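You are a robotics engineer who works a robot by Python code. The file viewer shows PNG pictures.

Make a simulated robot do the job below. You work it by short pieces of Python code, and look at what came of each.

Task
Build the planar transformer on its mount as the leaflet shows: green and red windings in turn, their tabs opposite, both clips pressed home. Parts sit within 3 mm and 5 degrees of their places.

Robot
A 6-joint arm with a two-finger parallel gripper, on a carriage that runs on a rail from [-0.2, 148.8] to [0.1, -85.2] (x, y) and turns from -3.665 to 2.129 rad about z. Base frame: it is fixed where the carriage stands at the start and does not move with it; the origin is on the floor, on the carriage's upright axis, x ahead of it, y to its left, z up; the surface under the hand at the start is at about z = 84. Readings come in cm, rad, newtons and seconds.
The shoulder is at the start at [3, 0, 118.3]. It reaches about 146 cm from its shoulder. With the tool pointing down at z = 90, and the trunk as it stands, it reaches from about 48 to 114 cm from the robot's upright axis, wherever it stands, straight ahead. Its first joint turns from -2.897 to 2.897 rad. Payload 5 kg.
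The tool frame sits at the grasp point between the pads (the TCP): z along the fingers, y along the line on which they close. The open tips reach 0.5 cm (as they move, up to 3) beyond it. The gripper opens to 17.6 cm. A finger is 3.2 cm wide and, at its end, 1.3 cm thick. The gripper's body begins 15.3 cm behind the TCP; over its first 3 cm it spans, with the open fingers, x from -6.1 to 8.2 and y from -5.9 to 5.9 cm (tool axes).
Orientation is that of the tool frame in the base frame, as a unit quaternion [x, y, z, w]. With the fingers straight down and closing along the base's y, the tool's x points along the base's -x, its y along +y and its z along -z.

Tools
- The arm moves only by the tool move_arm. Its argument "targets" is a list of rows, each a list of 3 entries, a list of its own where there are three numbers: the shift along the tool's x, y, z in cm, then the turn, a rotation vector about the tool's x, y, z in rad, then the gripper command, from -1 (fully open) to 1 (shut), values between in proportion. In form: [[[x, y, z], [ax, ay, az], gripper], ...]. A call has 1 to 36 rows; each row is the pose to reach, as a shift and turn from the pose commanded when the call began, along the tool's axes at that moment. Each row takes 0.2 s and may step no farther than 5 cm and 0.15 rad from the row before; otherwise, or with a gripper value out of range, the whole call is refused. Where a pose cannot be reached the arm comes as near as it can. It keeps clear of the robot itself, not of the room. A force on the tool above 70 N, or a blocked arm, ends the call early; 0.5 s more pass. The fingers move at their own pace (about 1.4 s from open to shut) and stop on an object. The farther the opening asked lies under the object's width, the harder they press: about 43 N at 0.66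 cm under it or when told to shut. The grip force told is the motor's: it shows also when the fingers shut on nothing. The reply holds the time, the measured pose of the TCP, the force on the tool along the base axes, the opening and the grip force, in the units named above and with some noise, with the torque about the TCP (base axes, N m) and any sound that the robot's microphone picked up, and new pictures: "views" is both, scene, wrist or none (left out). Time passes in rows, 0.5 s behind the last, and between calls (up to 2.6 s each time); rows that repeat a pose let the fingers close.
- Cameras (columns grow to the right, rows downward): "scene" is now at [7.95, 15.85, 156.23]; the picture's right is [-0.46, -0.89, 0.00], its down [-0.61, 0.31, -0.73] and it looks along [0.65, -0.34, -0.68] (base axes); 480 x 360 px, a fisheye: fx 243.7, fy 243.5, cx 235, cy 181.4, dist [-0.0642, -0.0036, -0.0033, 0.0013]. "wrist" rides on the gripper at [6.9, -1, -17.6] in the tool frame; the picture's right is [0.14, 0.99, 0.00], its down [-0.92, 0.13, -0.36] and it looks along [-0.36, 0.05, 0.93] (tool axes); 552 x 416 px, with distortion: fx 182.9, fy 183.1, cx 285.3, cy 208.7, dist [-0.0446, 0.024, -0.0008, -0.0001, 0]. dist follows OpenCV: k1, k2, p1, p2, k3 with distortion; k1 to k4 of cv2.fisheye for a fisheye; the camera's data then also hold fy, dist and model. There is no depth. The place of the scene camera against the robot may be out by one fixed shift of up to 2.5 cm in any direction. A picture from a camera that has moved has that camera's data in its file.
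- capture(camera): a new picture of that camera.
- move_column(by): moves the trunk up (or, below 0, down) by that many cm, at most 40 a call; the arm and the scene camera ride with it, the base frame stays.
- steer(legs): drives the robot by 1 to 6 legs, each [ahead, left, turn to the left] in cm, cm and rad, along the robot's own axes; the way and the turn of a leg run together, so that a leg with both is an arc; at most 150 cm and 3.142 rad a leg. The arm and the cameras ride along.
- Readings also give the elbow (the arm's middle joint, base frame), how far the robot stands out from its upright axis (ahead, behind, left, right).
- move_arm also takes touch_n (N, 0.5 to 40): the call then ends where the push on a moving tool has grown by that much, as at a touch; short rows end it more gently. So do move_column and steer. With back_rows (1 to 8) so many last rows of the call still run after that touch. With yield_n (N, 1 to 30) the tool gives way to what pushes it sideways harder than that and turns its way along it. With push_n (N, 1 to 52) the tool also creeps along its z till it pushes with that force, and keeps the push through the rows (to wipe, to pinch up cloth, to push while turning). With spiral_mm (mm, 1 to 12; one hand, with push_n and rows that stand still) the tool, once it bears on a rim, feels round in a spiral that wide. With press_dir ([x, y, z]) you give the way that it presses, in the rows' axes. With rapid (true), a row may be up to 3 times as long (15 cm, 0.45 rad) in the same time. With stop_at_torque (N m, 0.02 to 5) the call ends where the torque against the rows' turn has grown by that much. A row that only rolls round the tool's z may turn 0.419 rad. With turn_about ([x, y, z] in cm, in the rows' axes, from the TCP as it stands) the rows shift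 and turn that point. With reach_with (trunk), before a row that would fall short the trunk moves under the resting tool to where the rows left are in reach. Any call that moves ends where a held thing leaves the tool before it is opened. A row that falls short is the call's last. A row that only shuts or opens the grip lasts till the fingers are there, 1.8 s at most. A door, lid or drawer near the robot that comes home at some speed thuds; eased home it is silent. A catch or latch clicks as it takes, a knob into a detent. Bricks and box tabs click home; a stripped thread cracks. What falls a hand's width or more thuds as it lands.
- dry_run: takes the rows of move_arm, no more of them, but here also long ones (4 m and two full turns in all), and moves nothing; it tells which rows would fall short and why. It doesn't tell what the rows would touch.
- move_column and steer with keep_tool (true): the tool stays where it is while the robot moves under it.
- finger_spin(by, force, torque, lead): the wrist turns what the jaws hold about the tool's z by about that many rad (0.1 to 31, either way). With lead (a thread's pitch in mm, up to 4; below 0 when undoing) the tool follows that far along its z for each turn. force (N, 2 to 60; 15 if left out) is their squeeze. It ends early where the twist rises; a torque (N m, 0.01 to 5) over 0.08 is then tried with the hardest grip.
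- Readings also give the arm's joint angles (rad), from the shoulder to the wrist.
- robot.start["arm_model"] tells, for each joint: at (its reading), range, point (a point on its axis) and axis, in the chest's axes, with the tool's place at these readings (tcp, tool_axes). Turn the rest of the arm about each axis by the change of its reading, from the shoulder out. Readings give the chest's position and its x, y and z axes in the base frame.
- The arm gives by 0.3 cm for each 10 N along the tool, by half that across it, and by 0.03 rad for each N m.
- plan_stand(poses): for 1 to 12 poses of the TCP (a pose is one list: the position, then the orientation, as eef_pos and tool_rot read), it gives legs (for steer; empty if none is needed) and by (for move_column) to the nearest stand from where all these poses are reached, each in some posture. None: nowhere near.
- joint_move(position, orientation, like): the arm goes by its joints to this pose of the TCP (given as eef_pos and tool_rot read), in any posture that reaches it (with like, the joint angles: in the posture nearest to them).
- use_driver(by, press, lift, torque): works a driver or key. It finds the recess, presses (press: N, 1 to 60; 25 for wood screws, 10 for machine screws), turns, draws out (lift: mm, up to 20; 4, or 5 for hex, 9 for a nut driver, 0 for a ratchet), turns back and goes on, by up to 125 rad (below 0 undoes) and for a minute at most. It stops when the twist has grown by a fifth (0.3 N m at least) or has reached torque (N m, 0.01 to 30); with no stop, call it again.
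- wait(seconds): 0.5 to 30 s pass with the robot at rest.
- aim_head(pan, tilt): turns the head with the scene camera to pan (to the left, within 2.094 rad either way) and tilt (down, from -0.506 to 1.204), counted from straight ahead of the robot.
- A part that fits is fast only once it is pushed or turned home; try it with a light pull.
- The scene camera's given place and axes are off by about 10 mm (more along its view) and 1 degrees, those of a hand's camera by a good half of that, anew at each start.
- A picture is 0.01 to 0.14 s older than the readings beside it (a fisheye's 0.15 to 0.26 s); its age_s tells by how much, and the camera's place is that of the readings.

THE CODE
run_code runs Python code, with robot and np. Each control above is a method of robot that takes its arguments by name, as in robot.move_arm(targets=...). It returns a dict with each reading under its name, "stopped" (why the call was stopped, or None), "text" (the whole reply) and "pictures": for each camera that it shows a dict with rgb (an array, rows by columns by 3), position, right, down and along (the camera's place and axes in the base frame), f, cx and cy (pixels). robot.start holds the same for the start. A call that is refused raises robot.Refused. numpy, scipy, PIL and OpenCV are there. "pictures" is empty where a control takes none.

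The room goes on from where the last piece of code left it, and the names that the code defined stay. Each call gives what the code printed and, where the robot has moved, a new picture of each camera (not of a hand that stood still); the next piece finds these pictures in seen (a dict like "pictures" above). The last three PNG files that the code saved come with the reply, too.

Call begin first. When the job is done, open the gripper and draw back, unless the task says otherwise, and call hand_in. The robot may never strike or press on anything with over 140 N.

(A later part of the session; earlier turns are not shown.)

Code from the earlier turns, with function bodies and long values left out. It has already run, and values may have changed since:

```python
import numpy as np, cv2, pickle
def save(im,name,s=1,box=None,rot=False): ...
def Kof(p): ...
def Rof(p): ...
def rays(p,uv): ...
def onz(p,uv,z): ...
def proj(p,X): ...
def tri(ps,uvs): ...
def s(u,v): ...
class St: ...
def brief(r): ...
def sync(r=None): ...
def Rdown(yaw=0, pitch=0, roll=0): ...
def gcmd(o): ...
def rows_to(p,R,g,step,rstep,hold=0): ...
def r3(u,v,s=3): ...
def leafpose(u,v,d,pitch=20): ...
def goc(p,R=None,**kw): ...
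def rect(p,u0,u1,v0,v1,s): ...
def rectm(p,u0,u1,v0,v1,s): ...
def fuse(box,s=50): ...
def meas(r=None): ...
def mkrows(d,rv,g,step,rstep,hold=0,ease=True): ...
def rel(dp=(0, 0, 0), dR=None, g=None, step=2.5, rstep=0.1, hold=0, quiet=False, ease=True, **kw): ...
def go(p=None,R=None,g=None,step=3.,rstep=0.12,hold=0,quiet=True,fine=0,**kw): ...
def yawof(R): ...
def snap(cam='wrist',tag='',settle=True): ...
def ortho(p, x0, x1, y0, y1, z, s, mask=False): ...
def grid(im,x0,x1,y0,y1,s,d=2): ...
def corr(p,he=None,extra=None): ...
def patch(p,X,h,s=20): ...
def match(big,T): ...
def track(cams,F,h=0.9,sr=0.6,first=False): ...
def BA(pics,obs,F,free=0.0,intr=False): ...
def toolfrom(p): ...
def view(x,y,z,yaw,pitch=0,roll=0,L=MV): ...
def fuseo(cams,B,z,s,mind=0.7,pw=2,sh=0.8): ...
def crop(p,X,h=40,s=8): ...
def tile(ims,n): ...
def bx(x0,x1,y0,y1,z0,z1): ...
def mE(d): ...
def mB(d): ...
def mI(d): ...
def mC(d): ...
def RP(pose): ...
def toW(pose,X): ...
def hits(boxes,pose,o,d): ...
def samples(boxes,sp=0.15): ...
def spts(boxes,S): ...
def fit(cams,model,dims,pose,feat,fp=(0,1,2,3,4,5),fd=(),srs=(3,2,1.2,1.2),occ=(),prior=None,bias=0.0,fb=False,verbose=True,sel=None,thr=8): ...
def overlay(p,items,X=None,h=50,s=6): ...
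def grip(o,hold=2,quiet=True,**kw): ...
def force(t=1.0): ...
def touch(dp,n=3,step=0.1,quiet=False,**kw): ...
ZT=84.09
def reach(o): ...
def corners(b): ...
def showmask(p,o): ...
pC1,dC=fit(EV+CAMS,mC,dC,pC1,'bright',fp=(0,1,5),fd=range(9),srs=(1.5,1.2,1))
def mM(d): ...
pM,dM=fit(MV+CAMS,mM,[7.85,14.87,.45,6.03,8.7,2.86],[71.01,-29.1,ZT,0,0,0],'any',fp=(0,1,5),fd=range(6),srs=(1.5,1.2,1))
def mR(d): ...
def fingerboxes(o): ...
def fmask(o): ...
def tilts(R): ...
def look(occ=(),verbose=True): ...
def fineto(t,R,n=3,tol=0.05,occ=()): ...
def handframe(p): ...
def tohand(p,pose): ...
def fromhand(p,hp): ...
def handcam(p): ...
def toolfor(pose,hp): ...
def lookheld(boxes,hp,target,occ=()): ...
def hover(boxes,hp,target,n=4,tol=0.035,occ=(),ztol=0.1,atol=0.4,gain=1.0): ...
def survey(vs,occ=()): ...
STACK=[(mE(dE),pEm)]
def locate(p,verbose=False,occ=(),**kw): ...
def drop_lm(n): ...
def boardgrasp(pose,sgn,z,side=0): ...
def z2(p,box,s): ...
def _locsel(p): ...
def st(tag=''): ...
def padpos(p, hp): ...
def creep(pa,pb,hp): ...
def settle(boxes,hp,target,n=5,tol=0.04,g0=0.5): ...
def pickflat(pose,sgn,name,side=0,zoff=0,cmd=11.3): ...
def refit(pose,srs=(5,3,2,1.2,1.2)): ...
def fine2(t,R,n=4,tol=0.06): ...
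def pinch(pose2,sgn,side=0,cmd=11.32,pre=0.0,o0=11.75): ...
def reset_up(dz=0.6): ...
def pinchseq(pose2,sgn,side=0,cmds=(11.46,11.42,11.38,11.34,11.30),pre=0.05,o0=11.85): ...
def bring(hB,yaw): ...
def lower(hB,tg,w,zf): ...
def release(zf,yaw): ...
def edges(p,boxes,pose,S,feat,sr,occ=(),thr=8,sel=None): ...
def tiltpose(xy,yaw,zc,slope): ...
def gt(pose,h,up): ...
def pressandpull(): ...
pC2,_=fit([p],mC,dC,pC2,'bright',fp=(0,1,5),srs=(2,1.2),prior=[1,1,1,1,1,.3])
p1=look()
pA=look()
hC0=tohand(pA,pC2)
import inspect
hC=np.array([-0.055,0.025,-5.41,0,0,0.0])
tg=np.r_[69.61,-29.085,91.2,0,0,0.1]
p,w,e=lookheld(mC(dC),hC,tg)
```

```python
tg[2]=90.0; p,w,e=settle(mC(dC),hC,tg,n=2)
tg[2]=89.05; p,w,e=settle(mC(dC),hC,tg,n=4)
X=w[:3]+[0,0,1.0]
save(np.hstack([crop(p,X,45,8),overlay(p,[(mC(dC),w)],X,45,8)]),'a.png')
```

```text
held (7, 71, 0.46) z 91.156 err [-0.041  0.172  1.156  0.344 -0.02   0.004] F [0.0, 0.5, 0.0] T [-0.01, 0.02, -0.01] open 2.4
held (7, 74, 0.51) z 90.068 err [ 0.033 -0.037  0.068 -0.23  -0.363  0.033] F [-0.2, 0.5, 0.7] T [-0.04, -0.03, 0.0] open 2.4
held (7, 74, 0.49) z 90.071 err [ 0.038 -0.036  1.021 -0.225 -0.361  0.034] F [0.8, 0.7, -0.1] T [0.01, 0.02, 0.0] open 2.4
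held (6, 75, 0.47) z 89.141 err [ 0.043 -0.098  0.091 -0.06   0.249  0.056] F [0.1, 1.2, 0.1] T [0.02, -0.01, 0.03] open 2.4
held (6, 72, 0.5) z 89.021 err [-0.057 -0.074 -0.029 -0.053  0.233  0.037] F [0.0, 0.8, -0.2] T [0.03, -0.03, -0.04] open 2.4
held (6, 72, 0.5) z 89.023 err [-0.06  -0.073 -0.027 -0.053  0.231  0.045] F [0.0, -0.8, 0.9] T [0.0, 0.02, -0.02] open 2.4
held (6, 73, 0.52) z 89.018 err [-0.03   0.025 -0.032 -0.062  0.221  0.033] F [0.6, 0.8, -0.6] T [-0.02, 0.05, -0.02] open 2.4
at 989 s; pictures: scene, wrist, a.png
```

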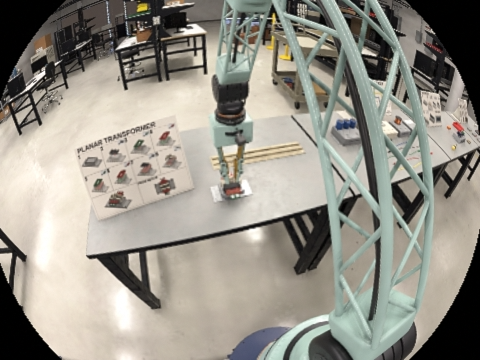

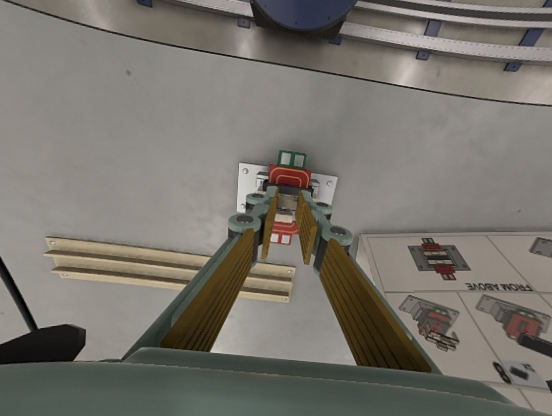

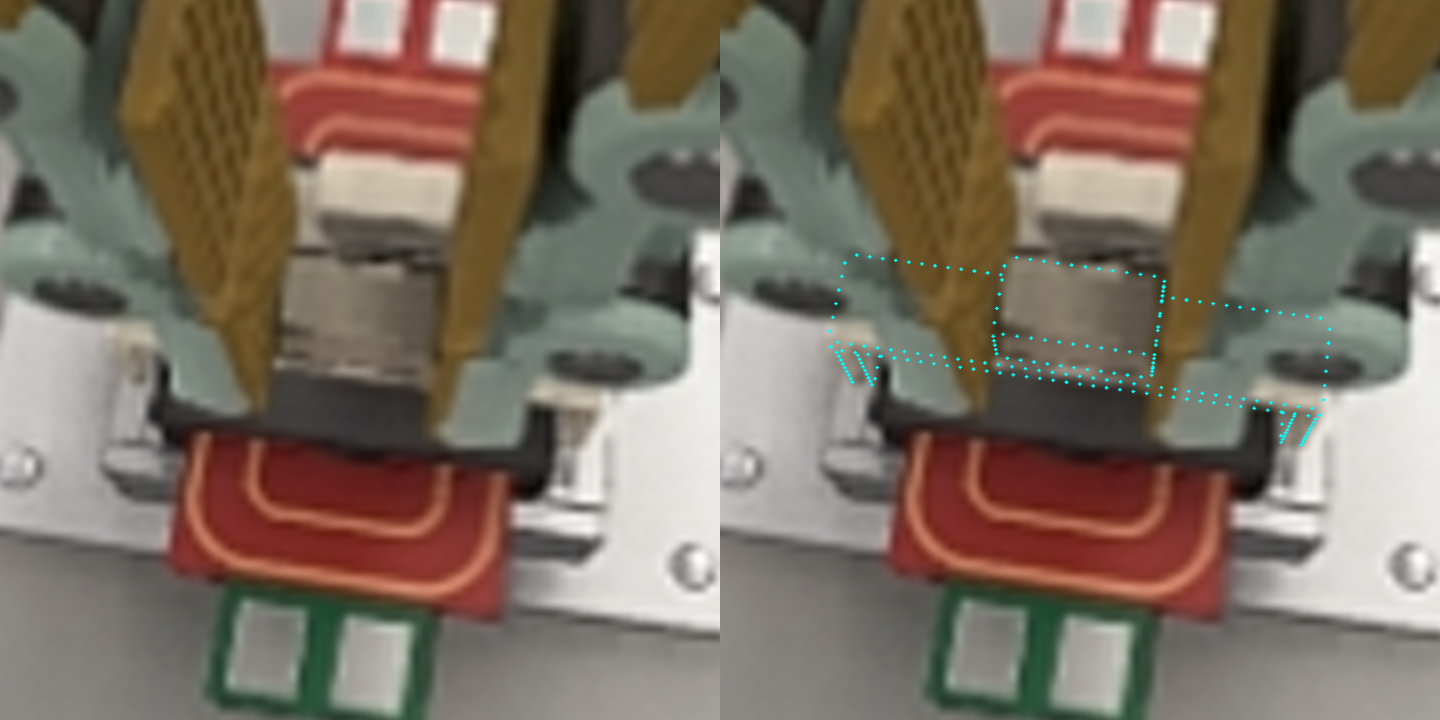

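```python
for zt in (88.35,87.4,86.5):
    r=touch([-e[0]*.4,-e[1]*.4,zt-w[2]],2.5,0.06,quiet=True); print(r['stopped'], [l for l in r['text'].split('\n') if 'heard' in l]); p,w,e=lookheld(mC(dC),hC,tg)
    if r['stopped']: break
X=w[:3]+[0,0,1.0]
save(np.hstack([crop(p,X,45,8),overlay(p,[(mC(dC),w)],X,45,8)]),'a.png')
```

```text
None []
held (7, 73, 0.62) z 88.337 err [-0.047  0.034 -0.713 -0.107  0.206  0.043] F [0.0, 0.5, 0.2] T [0.01, -0.01, 0.01] open 2.4
None []
held (5, 76, 0.58) z 87.409 err [ 0.057  0.012 -1.641  0.174 -0.367  0.014] F [-0.8, -0.1, -1.0] T [-0.05, 0.04, -0.01] open 2.4
t 998.9 pos [69.65, -29.13, 92.31] rot [-0.001, 1.0, 0.0, 0.003] F [-0.4, 0.1, 0.4] T [-0.02, 0.02, -0.03] open 2.4 ff 27.8 stop stopped in row 10: the force on the tool changed by as much as was asked; the commanded pose now lies on the row's line, as far along as the tool got
   > joints allow a turn about the tool's z of: [2.967, -2.967]
   > stopped in row 10: the force on the tool changed by as much as was asked; the commanded pose now lies on the row's line, as far along as the tool got
stopped in row 10: the force on the tool changed by as much as was asked; the commanded pose now lies on the row's line, as far along as the tool got []
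held (5, 74, 0.59) z 86.891 err [ 0.023  0.022 -2.159  0.076 -0.322 -0.005] F [-1.2, 0.7, 0.4] T [-0.01, 0.0, -0.01] open 2.4
at 999 s; pictures: scene, wrist, a.png
```

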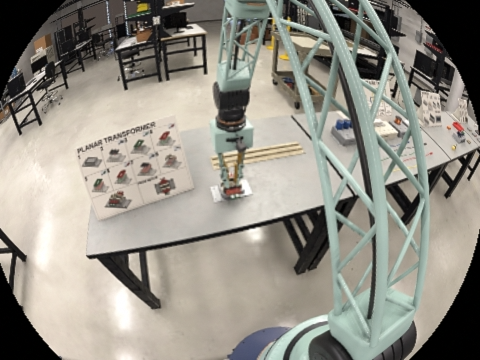

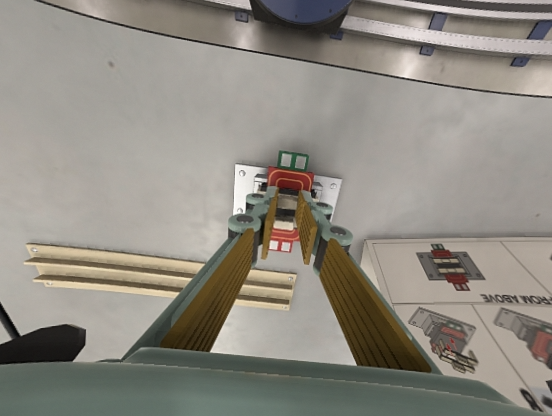

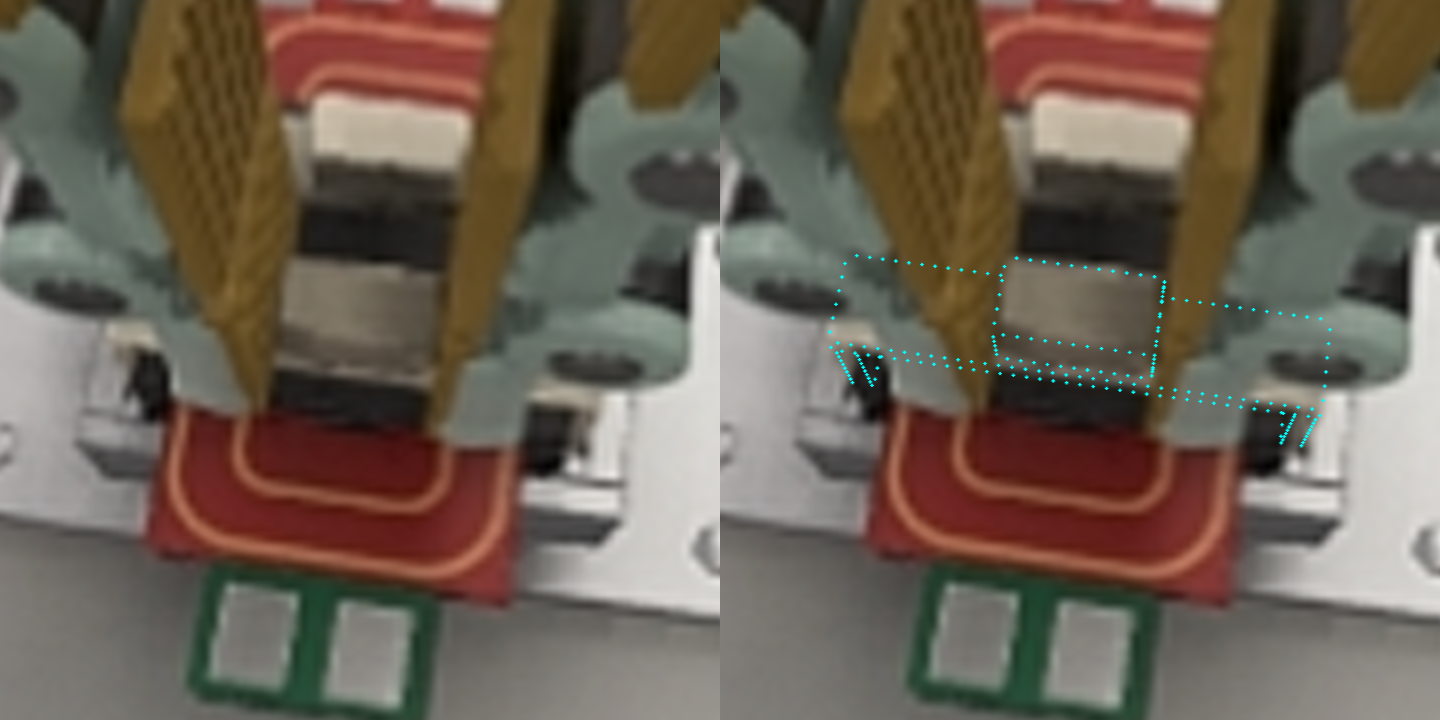

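```python
r=touch([0,0,-0.5],10,0.05,quiet=True); print(r['text']); p,w,e=lookheld(mC(dC),hC,tg)
X=w[:3]+[0,0,1.0]
save(np.hstack([crop(p,X,45,8),overlay(p,[(mC(dC),w)],X,45,8)]),'a.png')
```

```text
t 1002.3 pos [69.76, -29.06, 92.09] rot [-0.001, 1.0, -0.001, 0.002] F [-0.8, -0.5, -0.2] T [-0.15, -0.02, -0.03] open 2.4 ff 27.6 stop stopped in row 10: the force on the tool changed by as much as was asked; the commanded pose now lies on the row's line, as far along as the tool got
   > joints allow a turn about the tool's z of: [2.967, -2.967]
   > heard: snap
   > stopped in row 10: the force on the tool changed by as much as was asked; the commanded pose now lies on the row's line, as far along as the tool got
time: 1002.3
eef_pos: [69.76, -29.06, 92.09]
tool_rot: [-0.001, 1.0, -0.001, 0.002]
wrist_force: [-0.8, -0.5, -0.2]
torque: [-0.15, -0.02, -0.03]
opening: 2.4
finger_force: 27.6
joint angles: [-0.045, 0.665, 0.0, 2.063, -0.007, 0.41, 0.052]
elbow: [46.71, -30.13, 166.51]
joints allow a turn about the tool's z of: [2.967, -2.967]
trunk travel left (down, up): [-15.0, 20.0]
robot x, y, heading: [-0.14, -32.54, 0.004]
stands out: [75.7, 24.7, 204.1, 76.0]
chest position: [0.1, -32.15, 118.25]
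chest axes: [[1.0, 0.0024, 0.0001], [-0.0024, 1.0, 0.0001], [-0.0001, -0.0001, 1.0]]
head pan, tilt: [-0.298, 0.798]
heard: snap
stopped in row 10: the force on the tool changed by as much as was asked; the commanded pose now lies on the row's line, as far along as the tool got
held (5, 73, 0.57) z 86.691 err [-0.029 -0.009 -2.359 -0.172 -0.12   0.004] F [-0.7, -1.6, 0.3] T [-0.15, 0.01, -0.02] open 2.4
at 1003 s; pictures: scene, wrist, a.png
```

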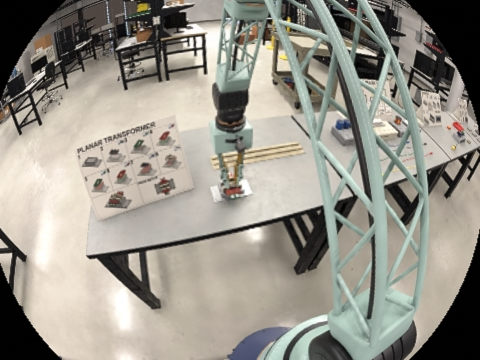

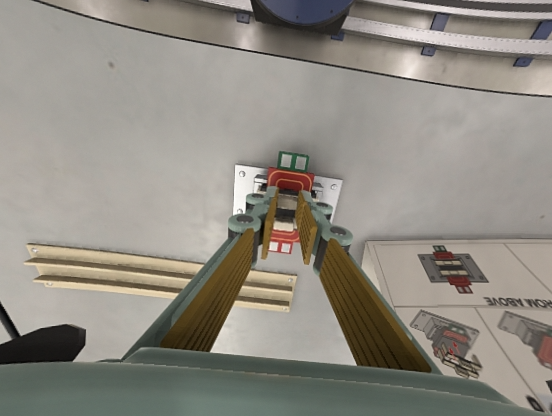

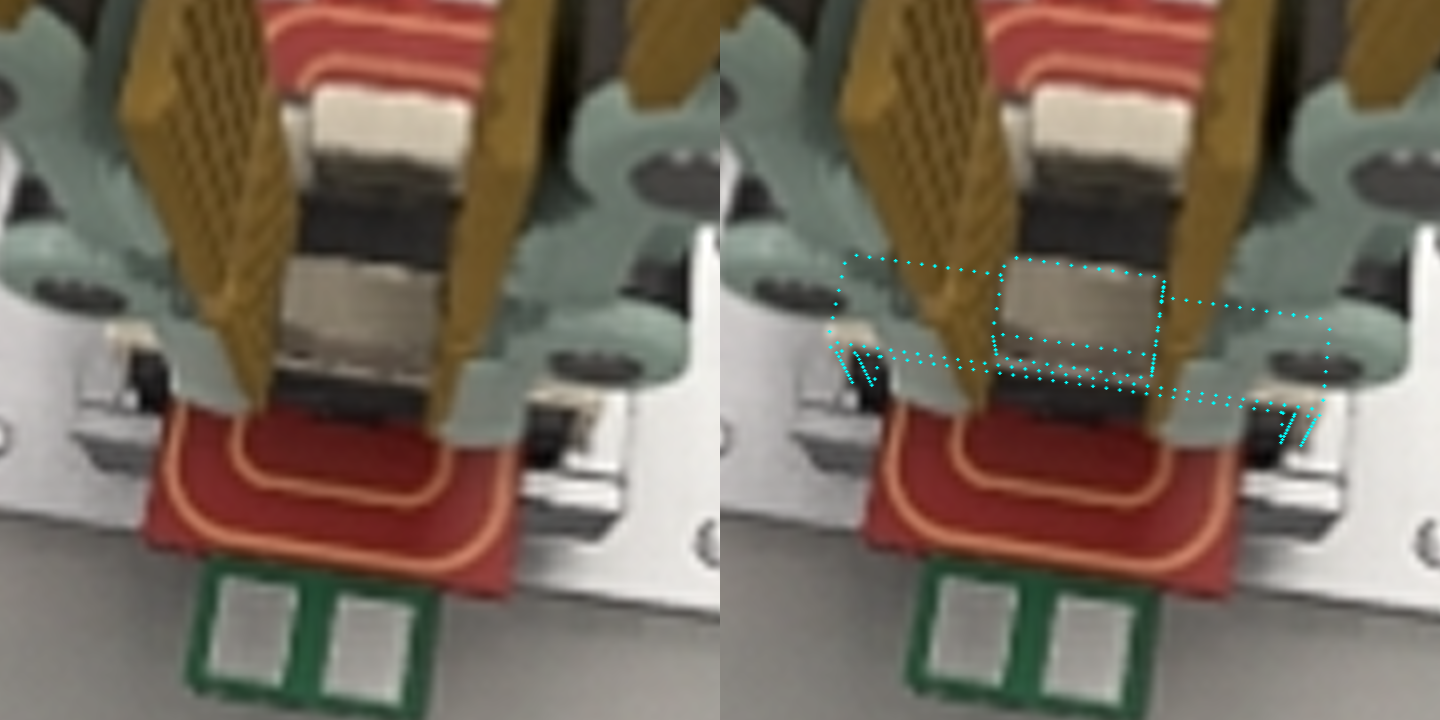

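```python
tg[2]=86.69
pressandpull()
```

```text
start pos [69.76, -29.05, 92.09] F [-0.5 -3.9 -0.2] T [-0.17  0.06  0.01] open 2.4 ff 27.6
t 1005.7 pos [69.76, -29.05, 92.09] rot [-0.001, 1.0, -0.002, 0.002] F [-2.1, -3.6, 14.3] T [-0.14, 0.02, -0.01] open 2.4 ff 27.8 stop None
   > joints allow a turn about the tool's z of: [2.967, -2.967]
pressed pos [69.76, -29.05, 92.09] F [-2.9 -3.5 12.6] T [-0.17  0.07 -0.01] open 2.4 ff 27.6
held (5, 73, 0.55) z 86.683 err [-0.028 -0.003 -0.007 -0.153 -0.169 -0.002] F [-2.0, -3.3, 13.3] T [-0.15, 0.06, -0.05] open 2.4
eased pos [69.77, -29.05, 92.09] F [-3.7 -1.8  0.4] T [-0.19  0.05 -0.01] open 2.4 ff 27.9
held (5, 73, 0.55) z 86.689 err [-0.032 -0.003 -0.001 -0.137 -0.045  0.004] F [-4.2, -2.7, 0.4] T [-0.12, 0.08, -0.01] open 2.4
pull pos [69.77, -29.06, 92.09] F [-3.3  0.3 -2.1] T [-0.05  0.06 -0.02] open 2.4 ff 27.3
held (5, 73, 0.56) z 86.686 err [-0.032 -0.007 -0.004 -0.055 -0.041  0.004] F [-2.7, 0.8, -2.2] T [-0.08, 0.05, -0.03] open 2.4
pull pos [69.76, -29.05, 92.09] F [-1.4 -2.6 -2.8] T [-0.15  0.06  0.  ] open 2.4 ff 27.6
held (5, 73, 0.56) z 86.689 err [-0.03   0.001 -0.001 -0.17  -0.1    0.009] F [-1.5, -3.2, -3.1] T [-0.15, 0.02, -0.02] open 2.4
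pull pos [69.76, -29.05, 92.09] F [-0.4 -4.5 -5.6] T [-0.16  0.03 -0.01] open 2.4 ff 27.5
held (5, 73, 0.5) z 86.689 err [-0.029  0.001 -0.001 -0.177 -0.114  0.008] F [-0.6, -4.0, -5.3] T [-0.18, 0.05, 0.01] open 2.4
back pos [69.76, -29.05, 92.09] F [-1.2 -4.6  0.6] T [-0.16  0.07 -0.03] open 2.4 ff 27.6
held (5, 73, 0.52) z 86.686 err [-0.03   0.    -0.004 -0.165 -0.111  0.006] F [-1.8, -3.4, 0.3] T [-0.19, 0.06, -0.01] open 2.4
at 1019 s; pictures: scene, wrist, b.png
```

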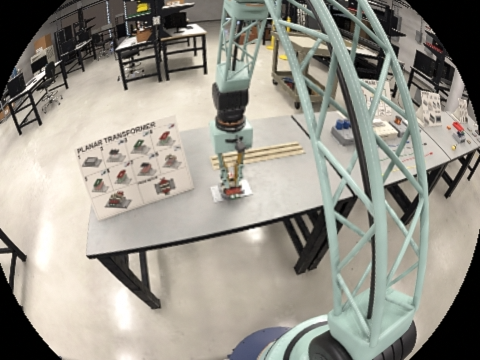

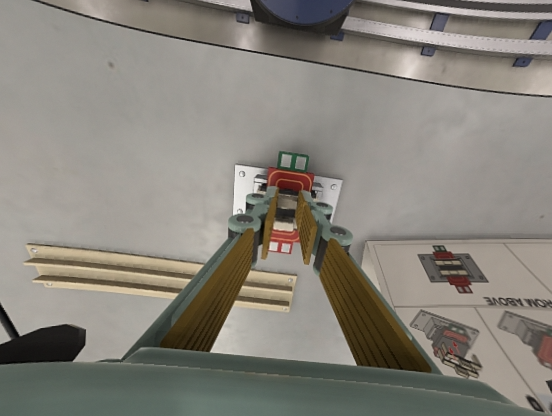

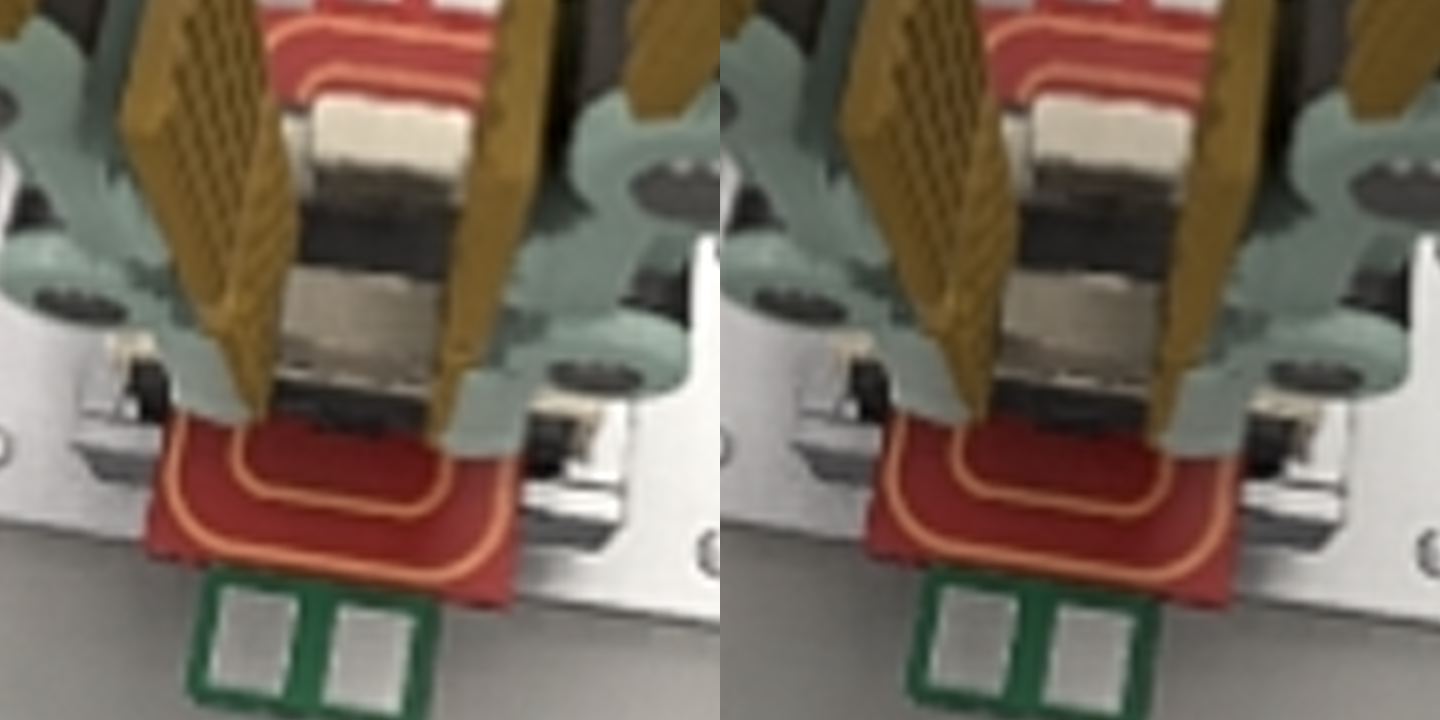

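```python
rel([0,0,-0.1],quiet=True,hold=1); grip(3.6); st('open'); rel([0,0,3.5],step=0.7,quiet=True); grip(17.6); st('clear')
L=survey([(71,-31,96,0),(71,-31,96,60),(71,-31,96,-60)])
X=np.array([71.01,-29.09,88.3])
save(np.hstack([crop(p,X,60,5) for p in L]),'a.png')
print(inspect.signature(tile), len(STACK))
for s in STACK: print(np.round(s[1],2))
```

```text
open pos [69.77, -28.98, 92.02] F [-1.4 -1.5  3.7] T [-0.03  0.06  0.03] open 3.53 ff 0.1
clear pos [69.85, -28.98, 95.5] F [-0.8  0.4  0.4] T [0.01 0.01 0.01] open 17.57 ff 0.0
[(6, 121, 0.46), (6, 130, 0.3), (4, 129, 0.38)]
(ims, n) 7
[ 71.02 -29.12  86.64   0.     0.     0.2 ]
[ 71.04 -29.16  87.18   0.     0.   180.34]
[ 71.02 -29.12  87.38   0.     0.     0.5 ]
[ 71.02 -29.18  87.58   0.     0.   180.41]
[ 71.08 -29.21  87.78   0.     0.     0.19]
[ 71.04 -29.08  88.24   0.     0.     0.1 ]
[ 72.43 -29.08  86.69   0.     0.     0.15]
at 1035 s; pictures: scene, wrist, a.png
```

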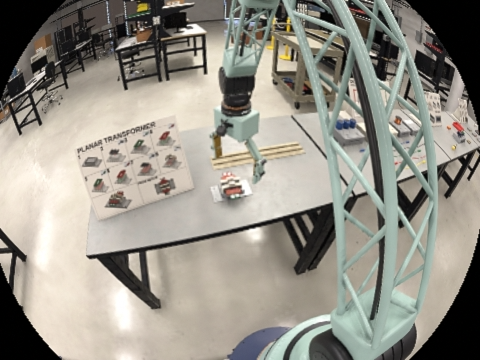

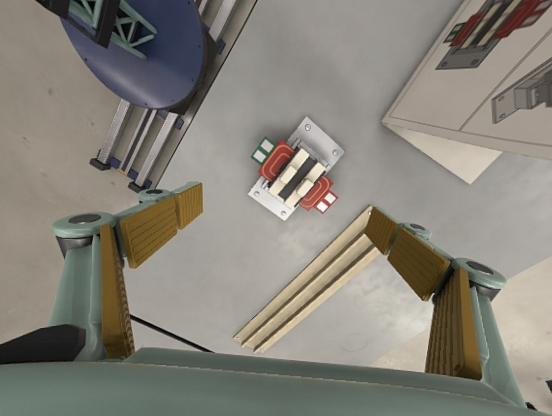

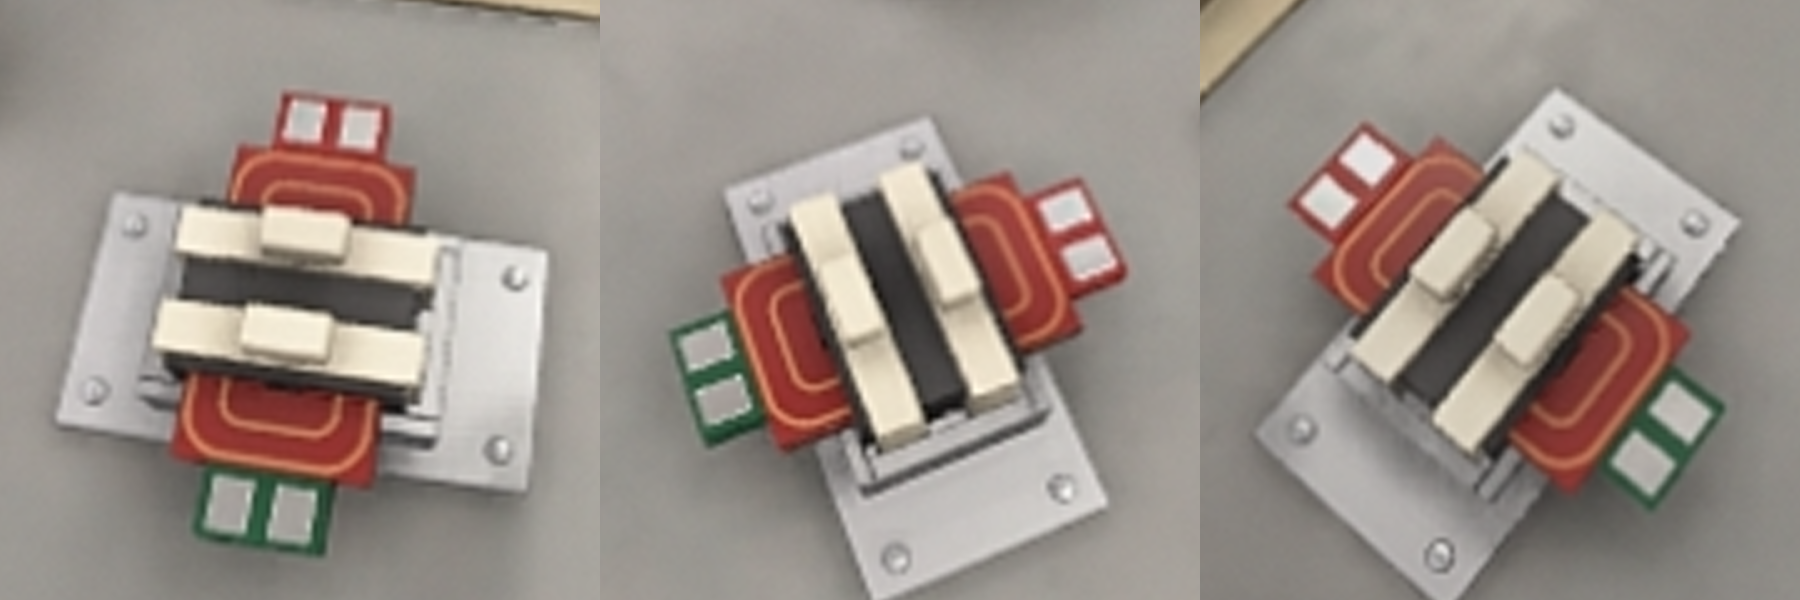

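```python
c1=np.r_[72.41,-29.09,86.69,0,0,0.1]; c2=np.r_[69.61,-29.09,86.69,0,0,0.1]
items=STACK[3:6]+[(mC(dC),c1),(mC(dC),c2)]
save(np.hstack([overlay(p,items,X,50,6) for p in L]),'a.png')
go((68,-34,100),Rdown(0)); go((64,-36,112),Rdown(0)); st('back')
s=robot.capture(camera='scene')['pictures']['scene']['rgb']
import cv2
save(cv2.resize(s[105:230,65:270],None,fx=7,fy=7,interpolation=cv2.INTER_CUBIC),'b.png')
```

```text
back pos [64.36, -35.95, 112.12] F [ 0.9 -0.4  0.2] T [0.01 0.02 0.01] open 17.57 ff 0.0
at 1040 s; pictures: scene, wrist, a.png, b.png
```

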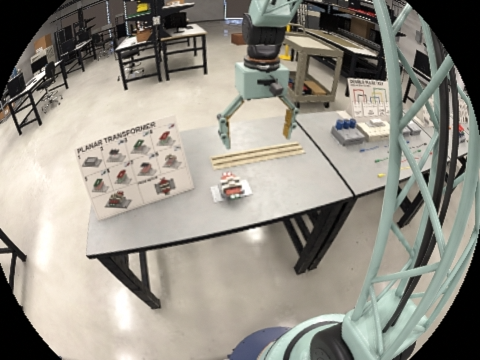

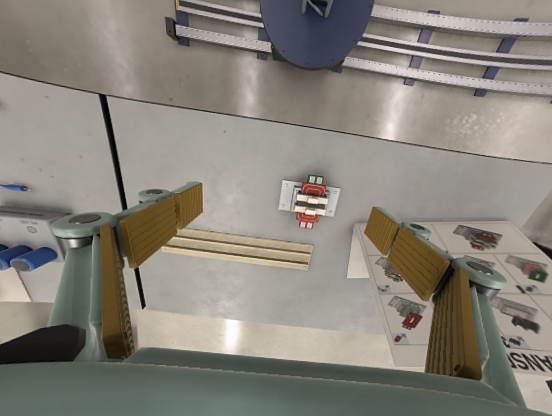

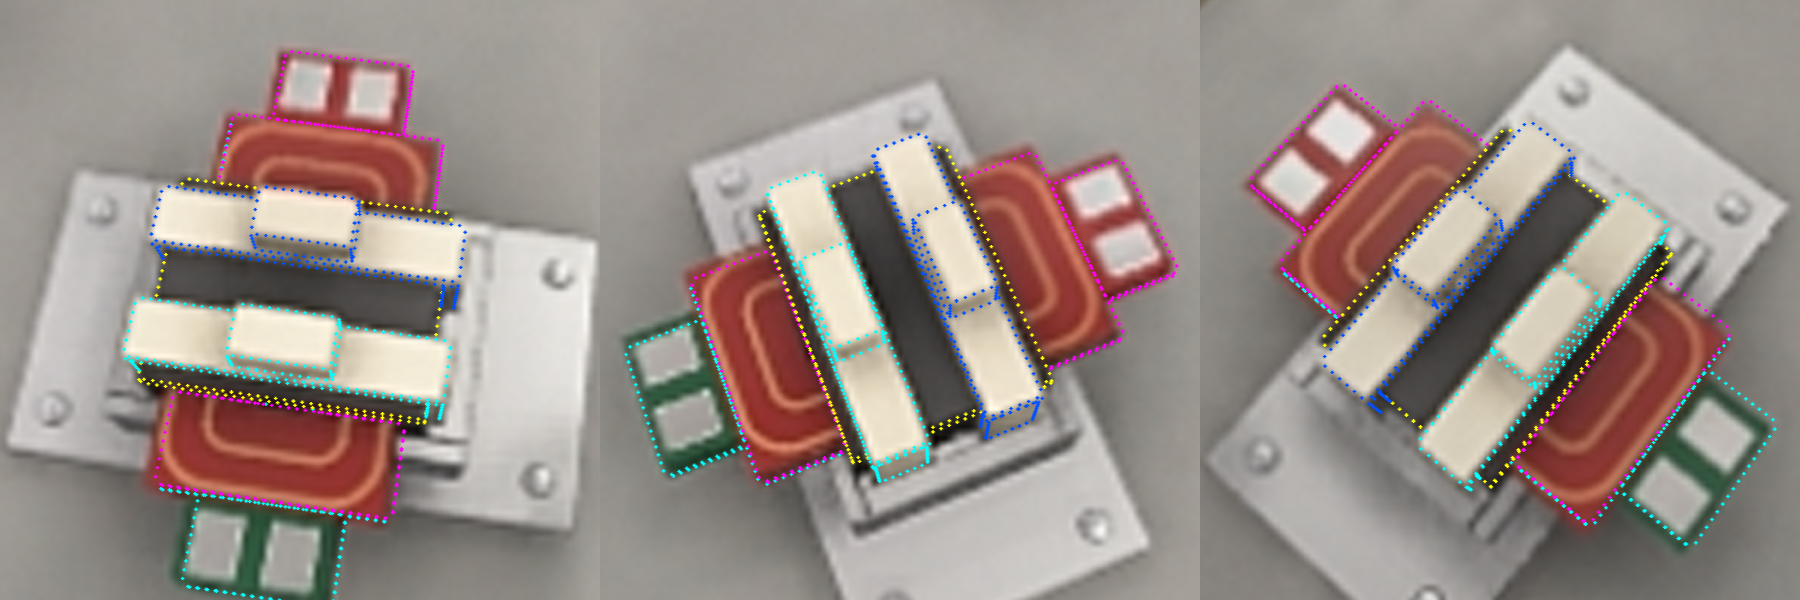

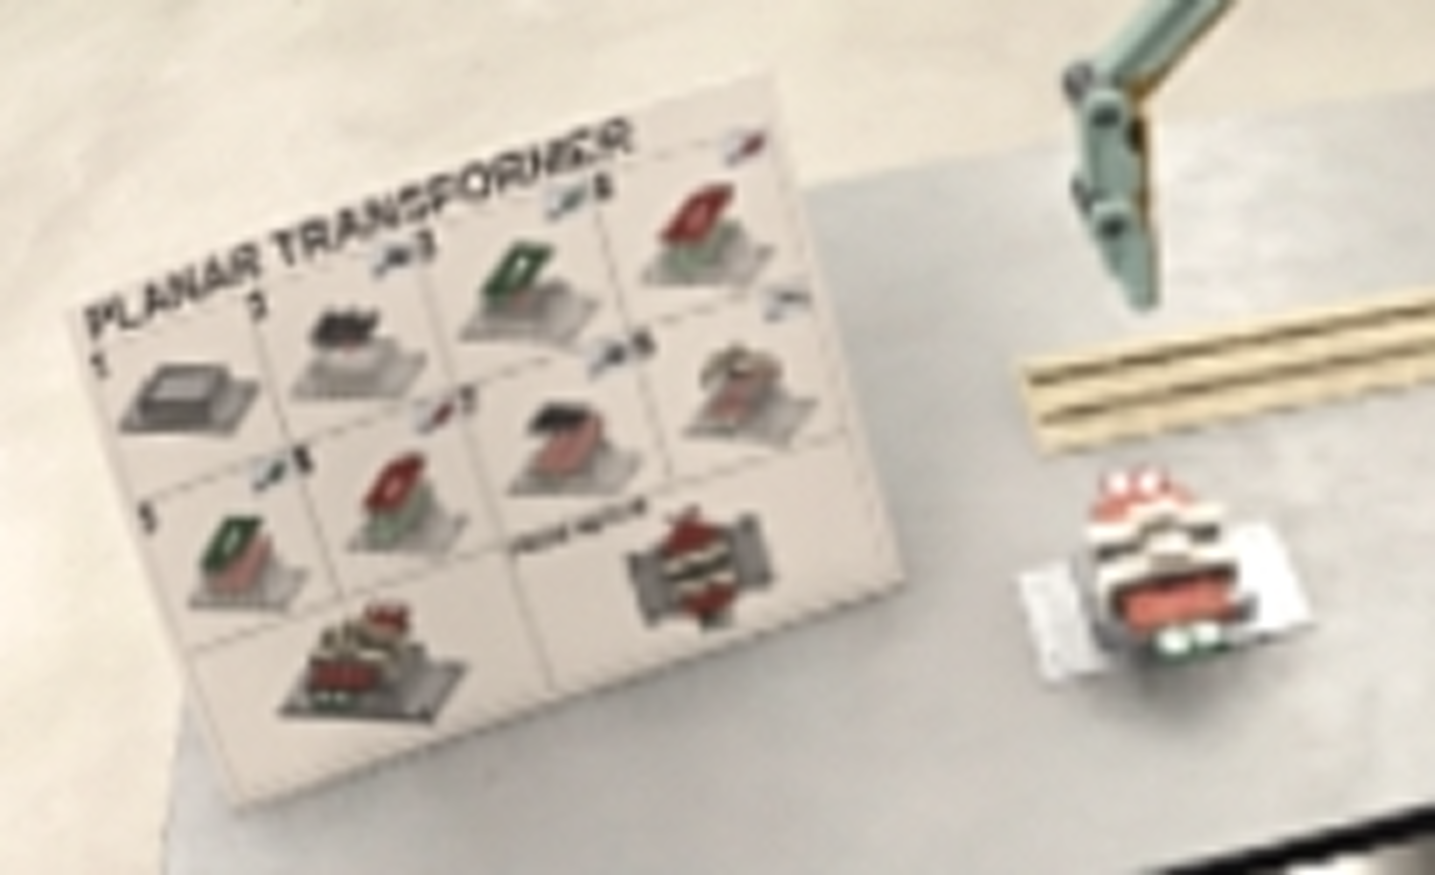

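```python
print(pM)
b_red=np.r_[71.01,-29.09,87.78,0,0,0.1]; b_gr=np.r_[71.01,-29.09,87.58,0,0,180.1]
items=[(STACK[3][0],b_gr),(STACK[4][0],b_red),(STACK[5][0],np.r_[71.01,-29.09,88.24,0,0,0.1]),(mC(dC),c1),(mC(dC),c2)]
save(np.hstack([overlay(p,items,X,50,6) for p in L]),'a.png')
for nm in ('fB','featB','feat','fR','fG','redf','greenf'):
    if nm in globals(): print(nm, globals()[nm])
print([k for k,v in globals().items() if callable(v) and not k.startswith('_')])
```

```text
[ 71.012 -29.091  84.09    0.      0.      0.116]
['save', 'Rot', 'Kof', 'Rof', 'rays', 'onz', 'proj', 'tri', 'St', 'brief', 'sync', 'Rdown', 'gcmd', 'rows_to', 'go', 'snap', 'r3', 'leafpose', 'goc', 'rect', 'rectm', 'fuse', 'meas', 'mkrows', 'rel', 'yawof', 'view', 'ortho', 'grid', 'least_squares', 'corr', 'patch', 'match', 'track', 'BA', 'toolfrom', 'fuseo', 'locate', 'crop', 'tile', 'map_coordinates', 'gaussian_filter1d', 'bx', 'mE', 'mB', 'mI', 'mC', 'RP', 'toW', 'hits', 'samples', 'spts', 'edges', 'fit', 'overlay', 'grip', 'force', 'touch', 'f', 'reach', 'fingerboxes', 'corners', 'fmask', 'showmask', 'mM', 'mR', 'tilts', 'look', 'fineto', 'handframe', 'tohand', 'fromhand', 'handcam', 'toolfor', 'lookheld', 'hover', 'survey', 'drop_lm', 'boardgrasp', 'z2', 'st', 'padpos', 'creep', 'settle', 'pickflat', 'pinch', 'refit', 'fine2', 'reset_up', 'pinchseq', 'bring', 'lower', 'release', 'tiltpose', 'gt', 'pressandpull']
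at 1040 s; pictures: a.png
```

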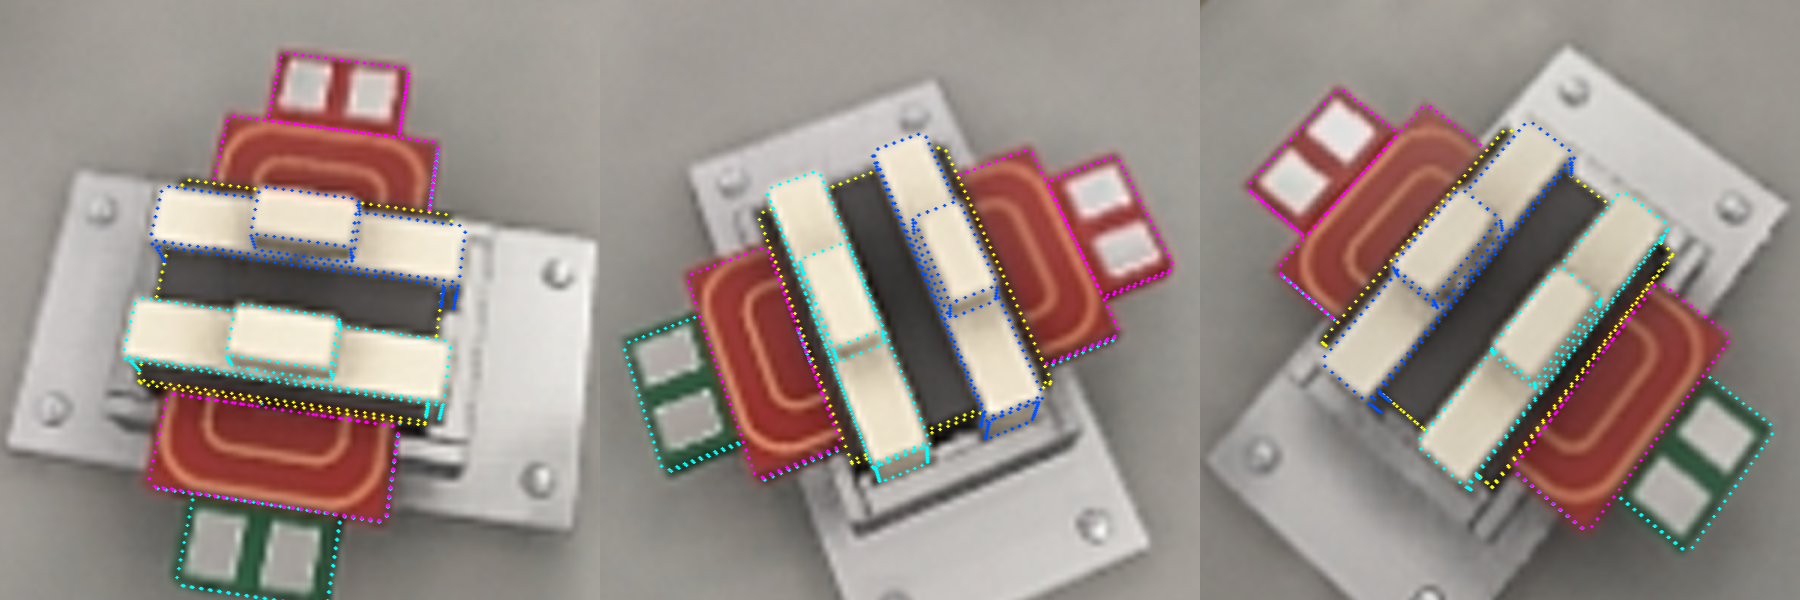

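Request:
hand_in()

```text
Handed in.
```

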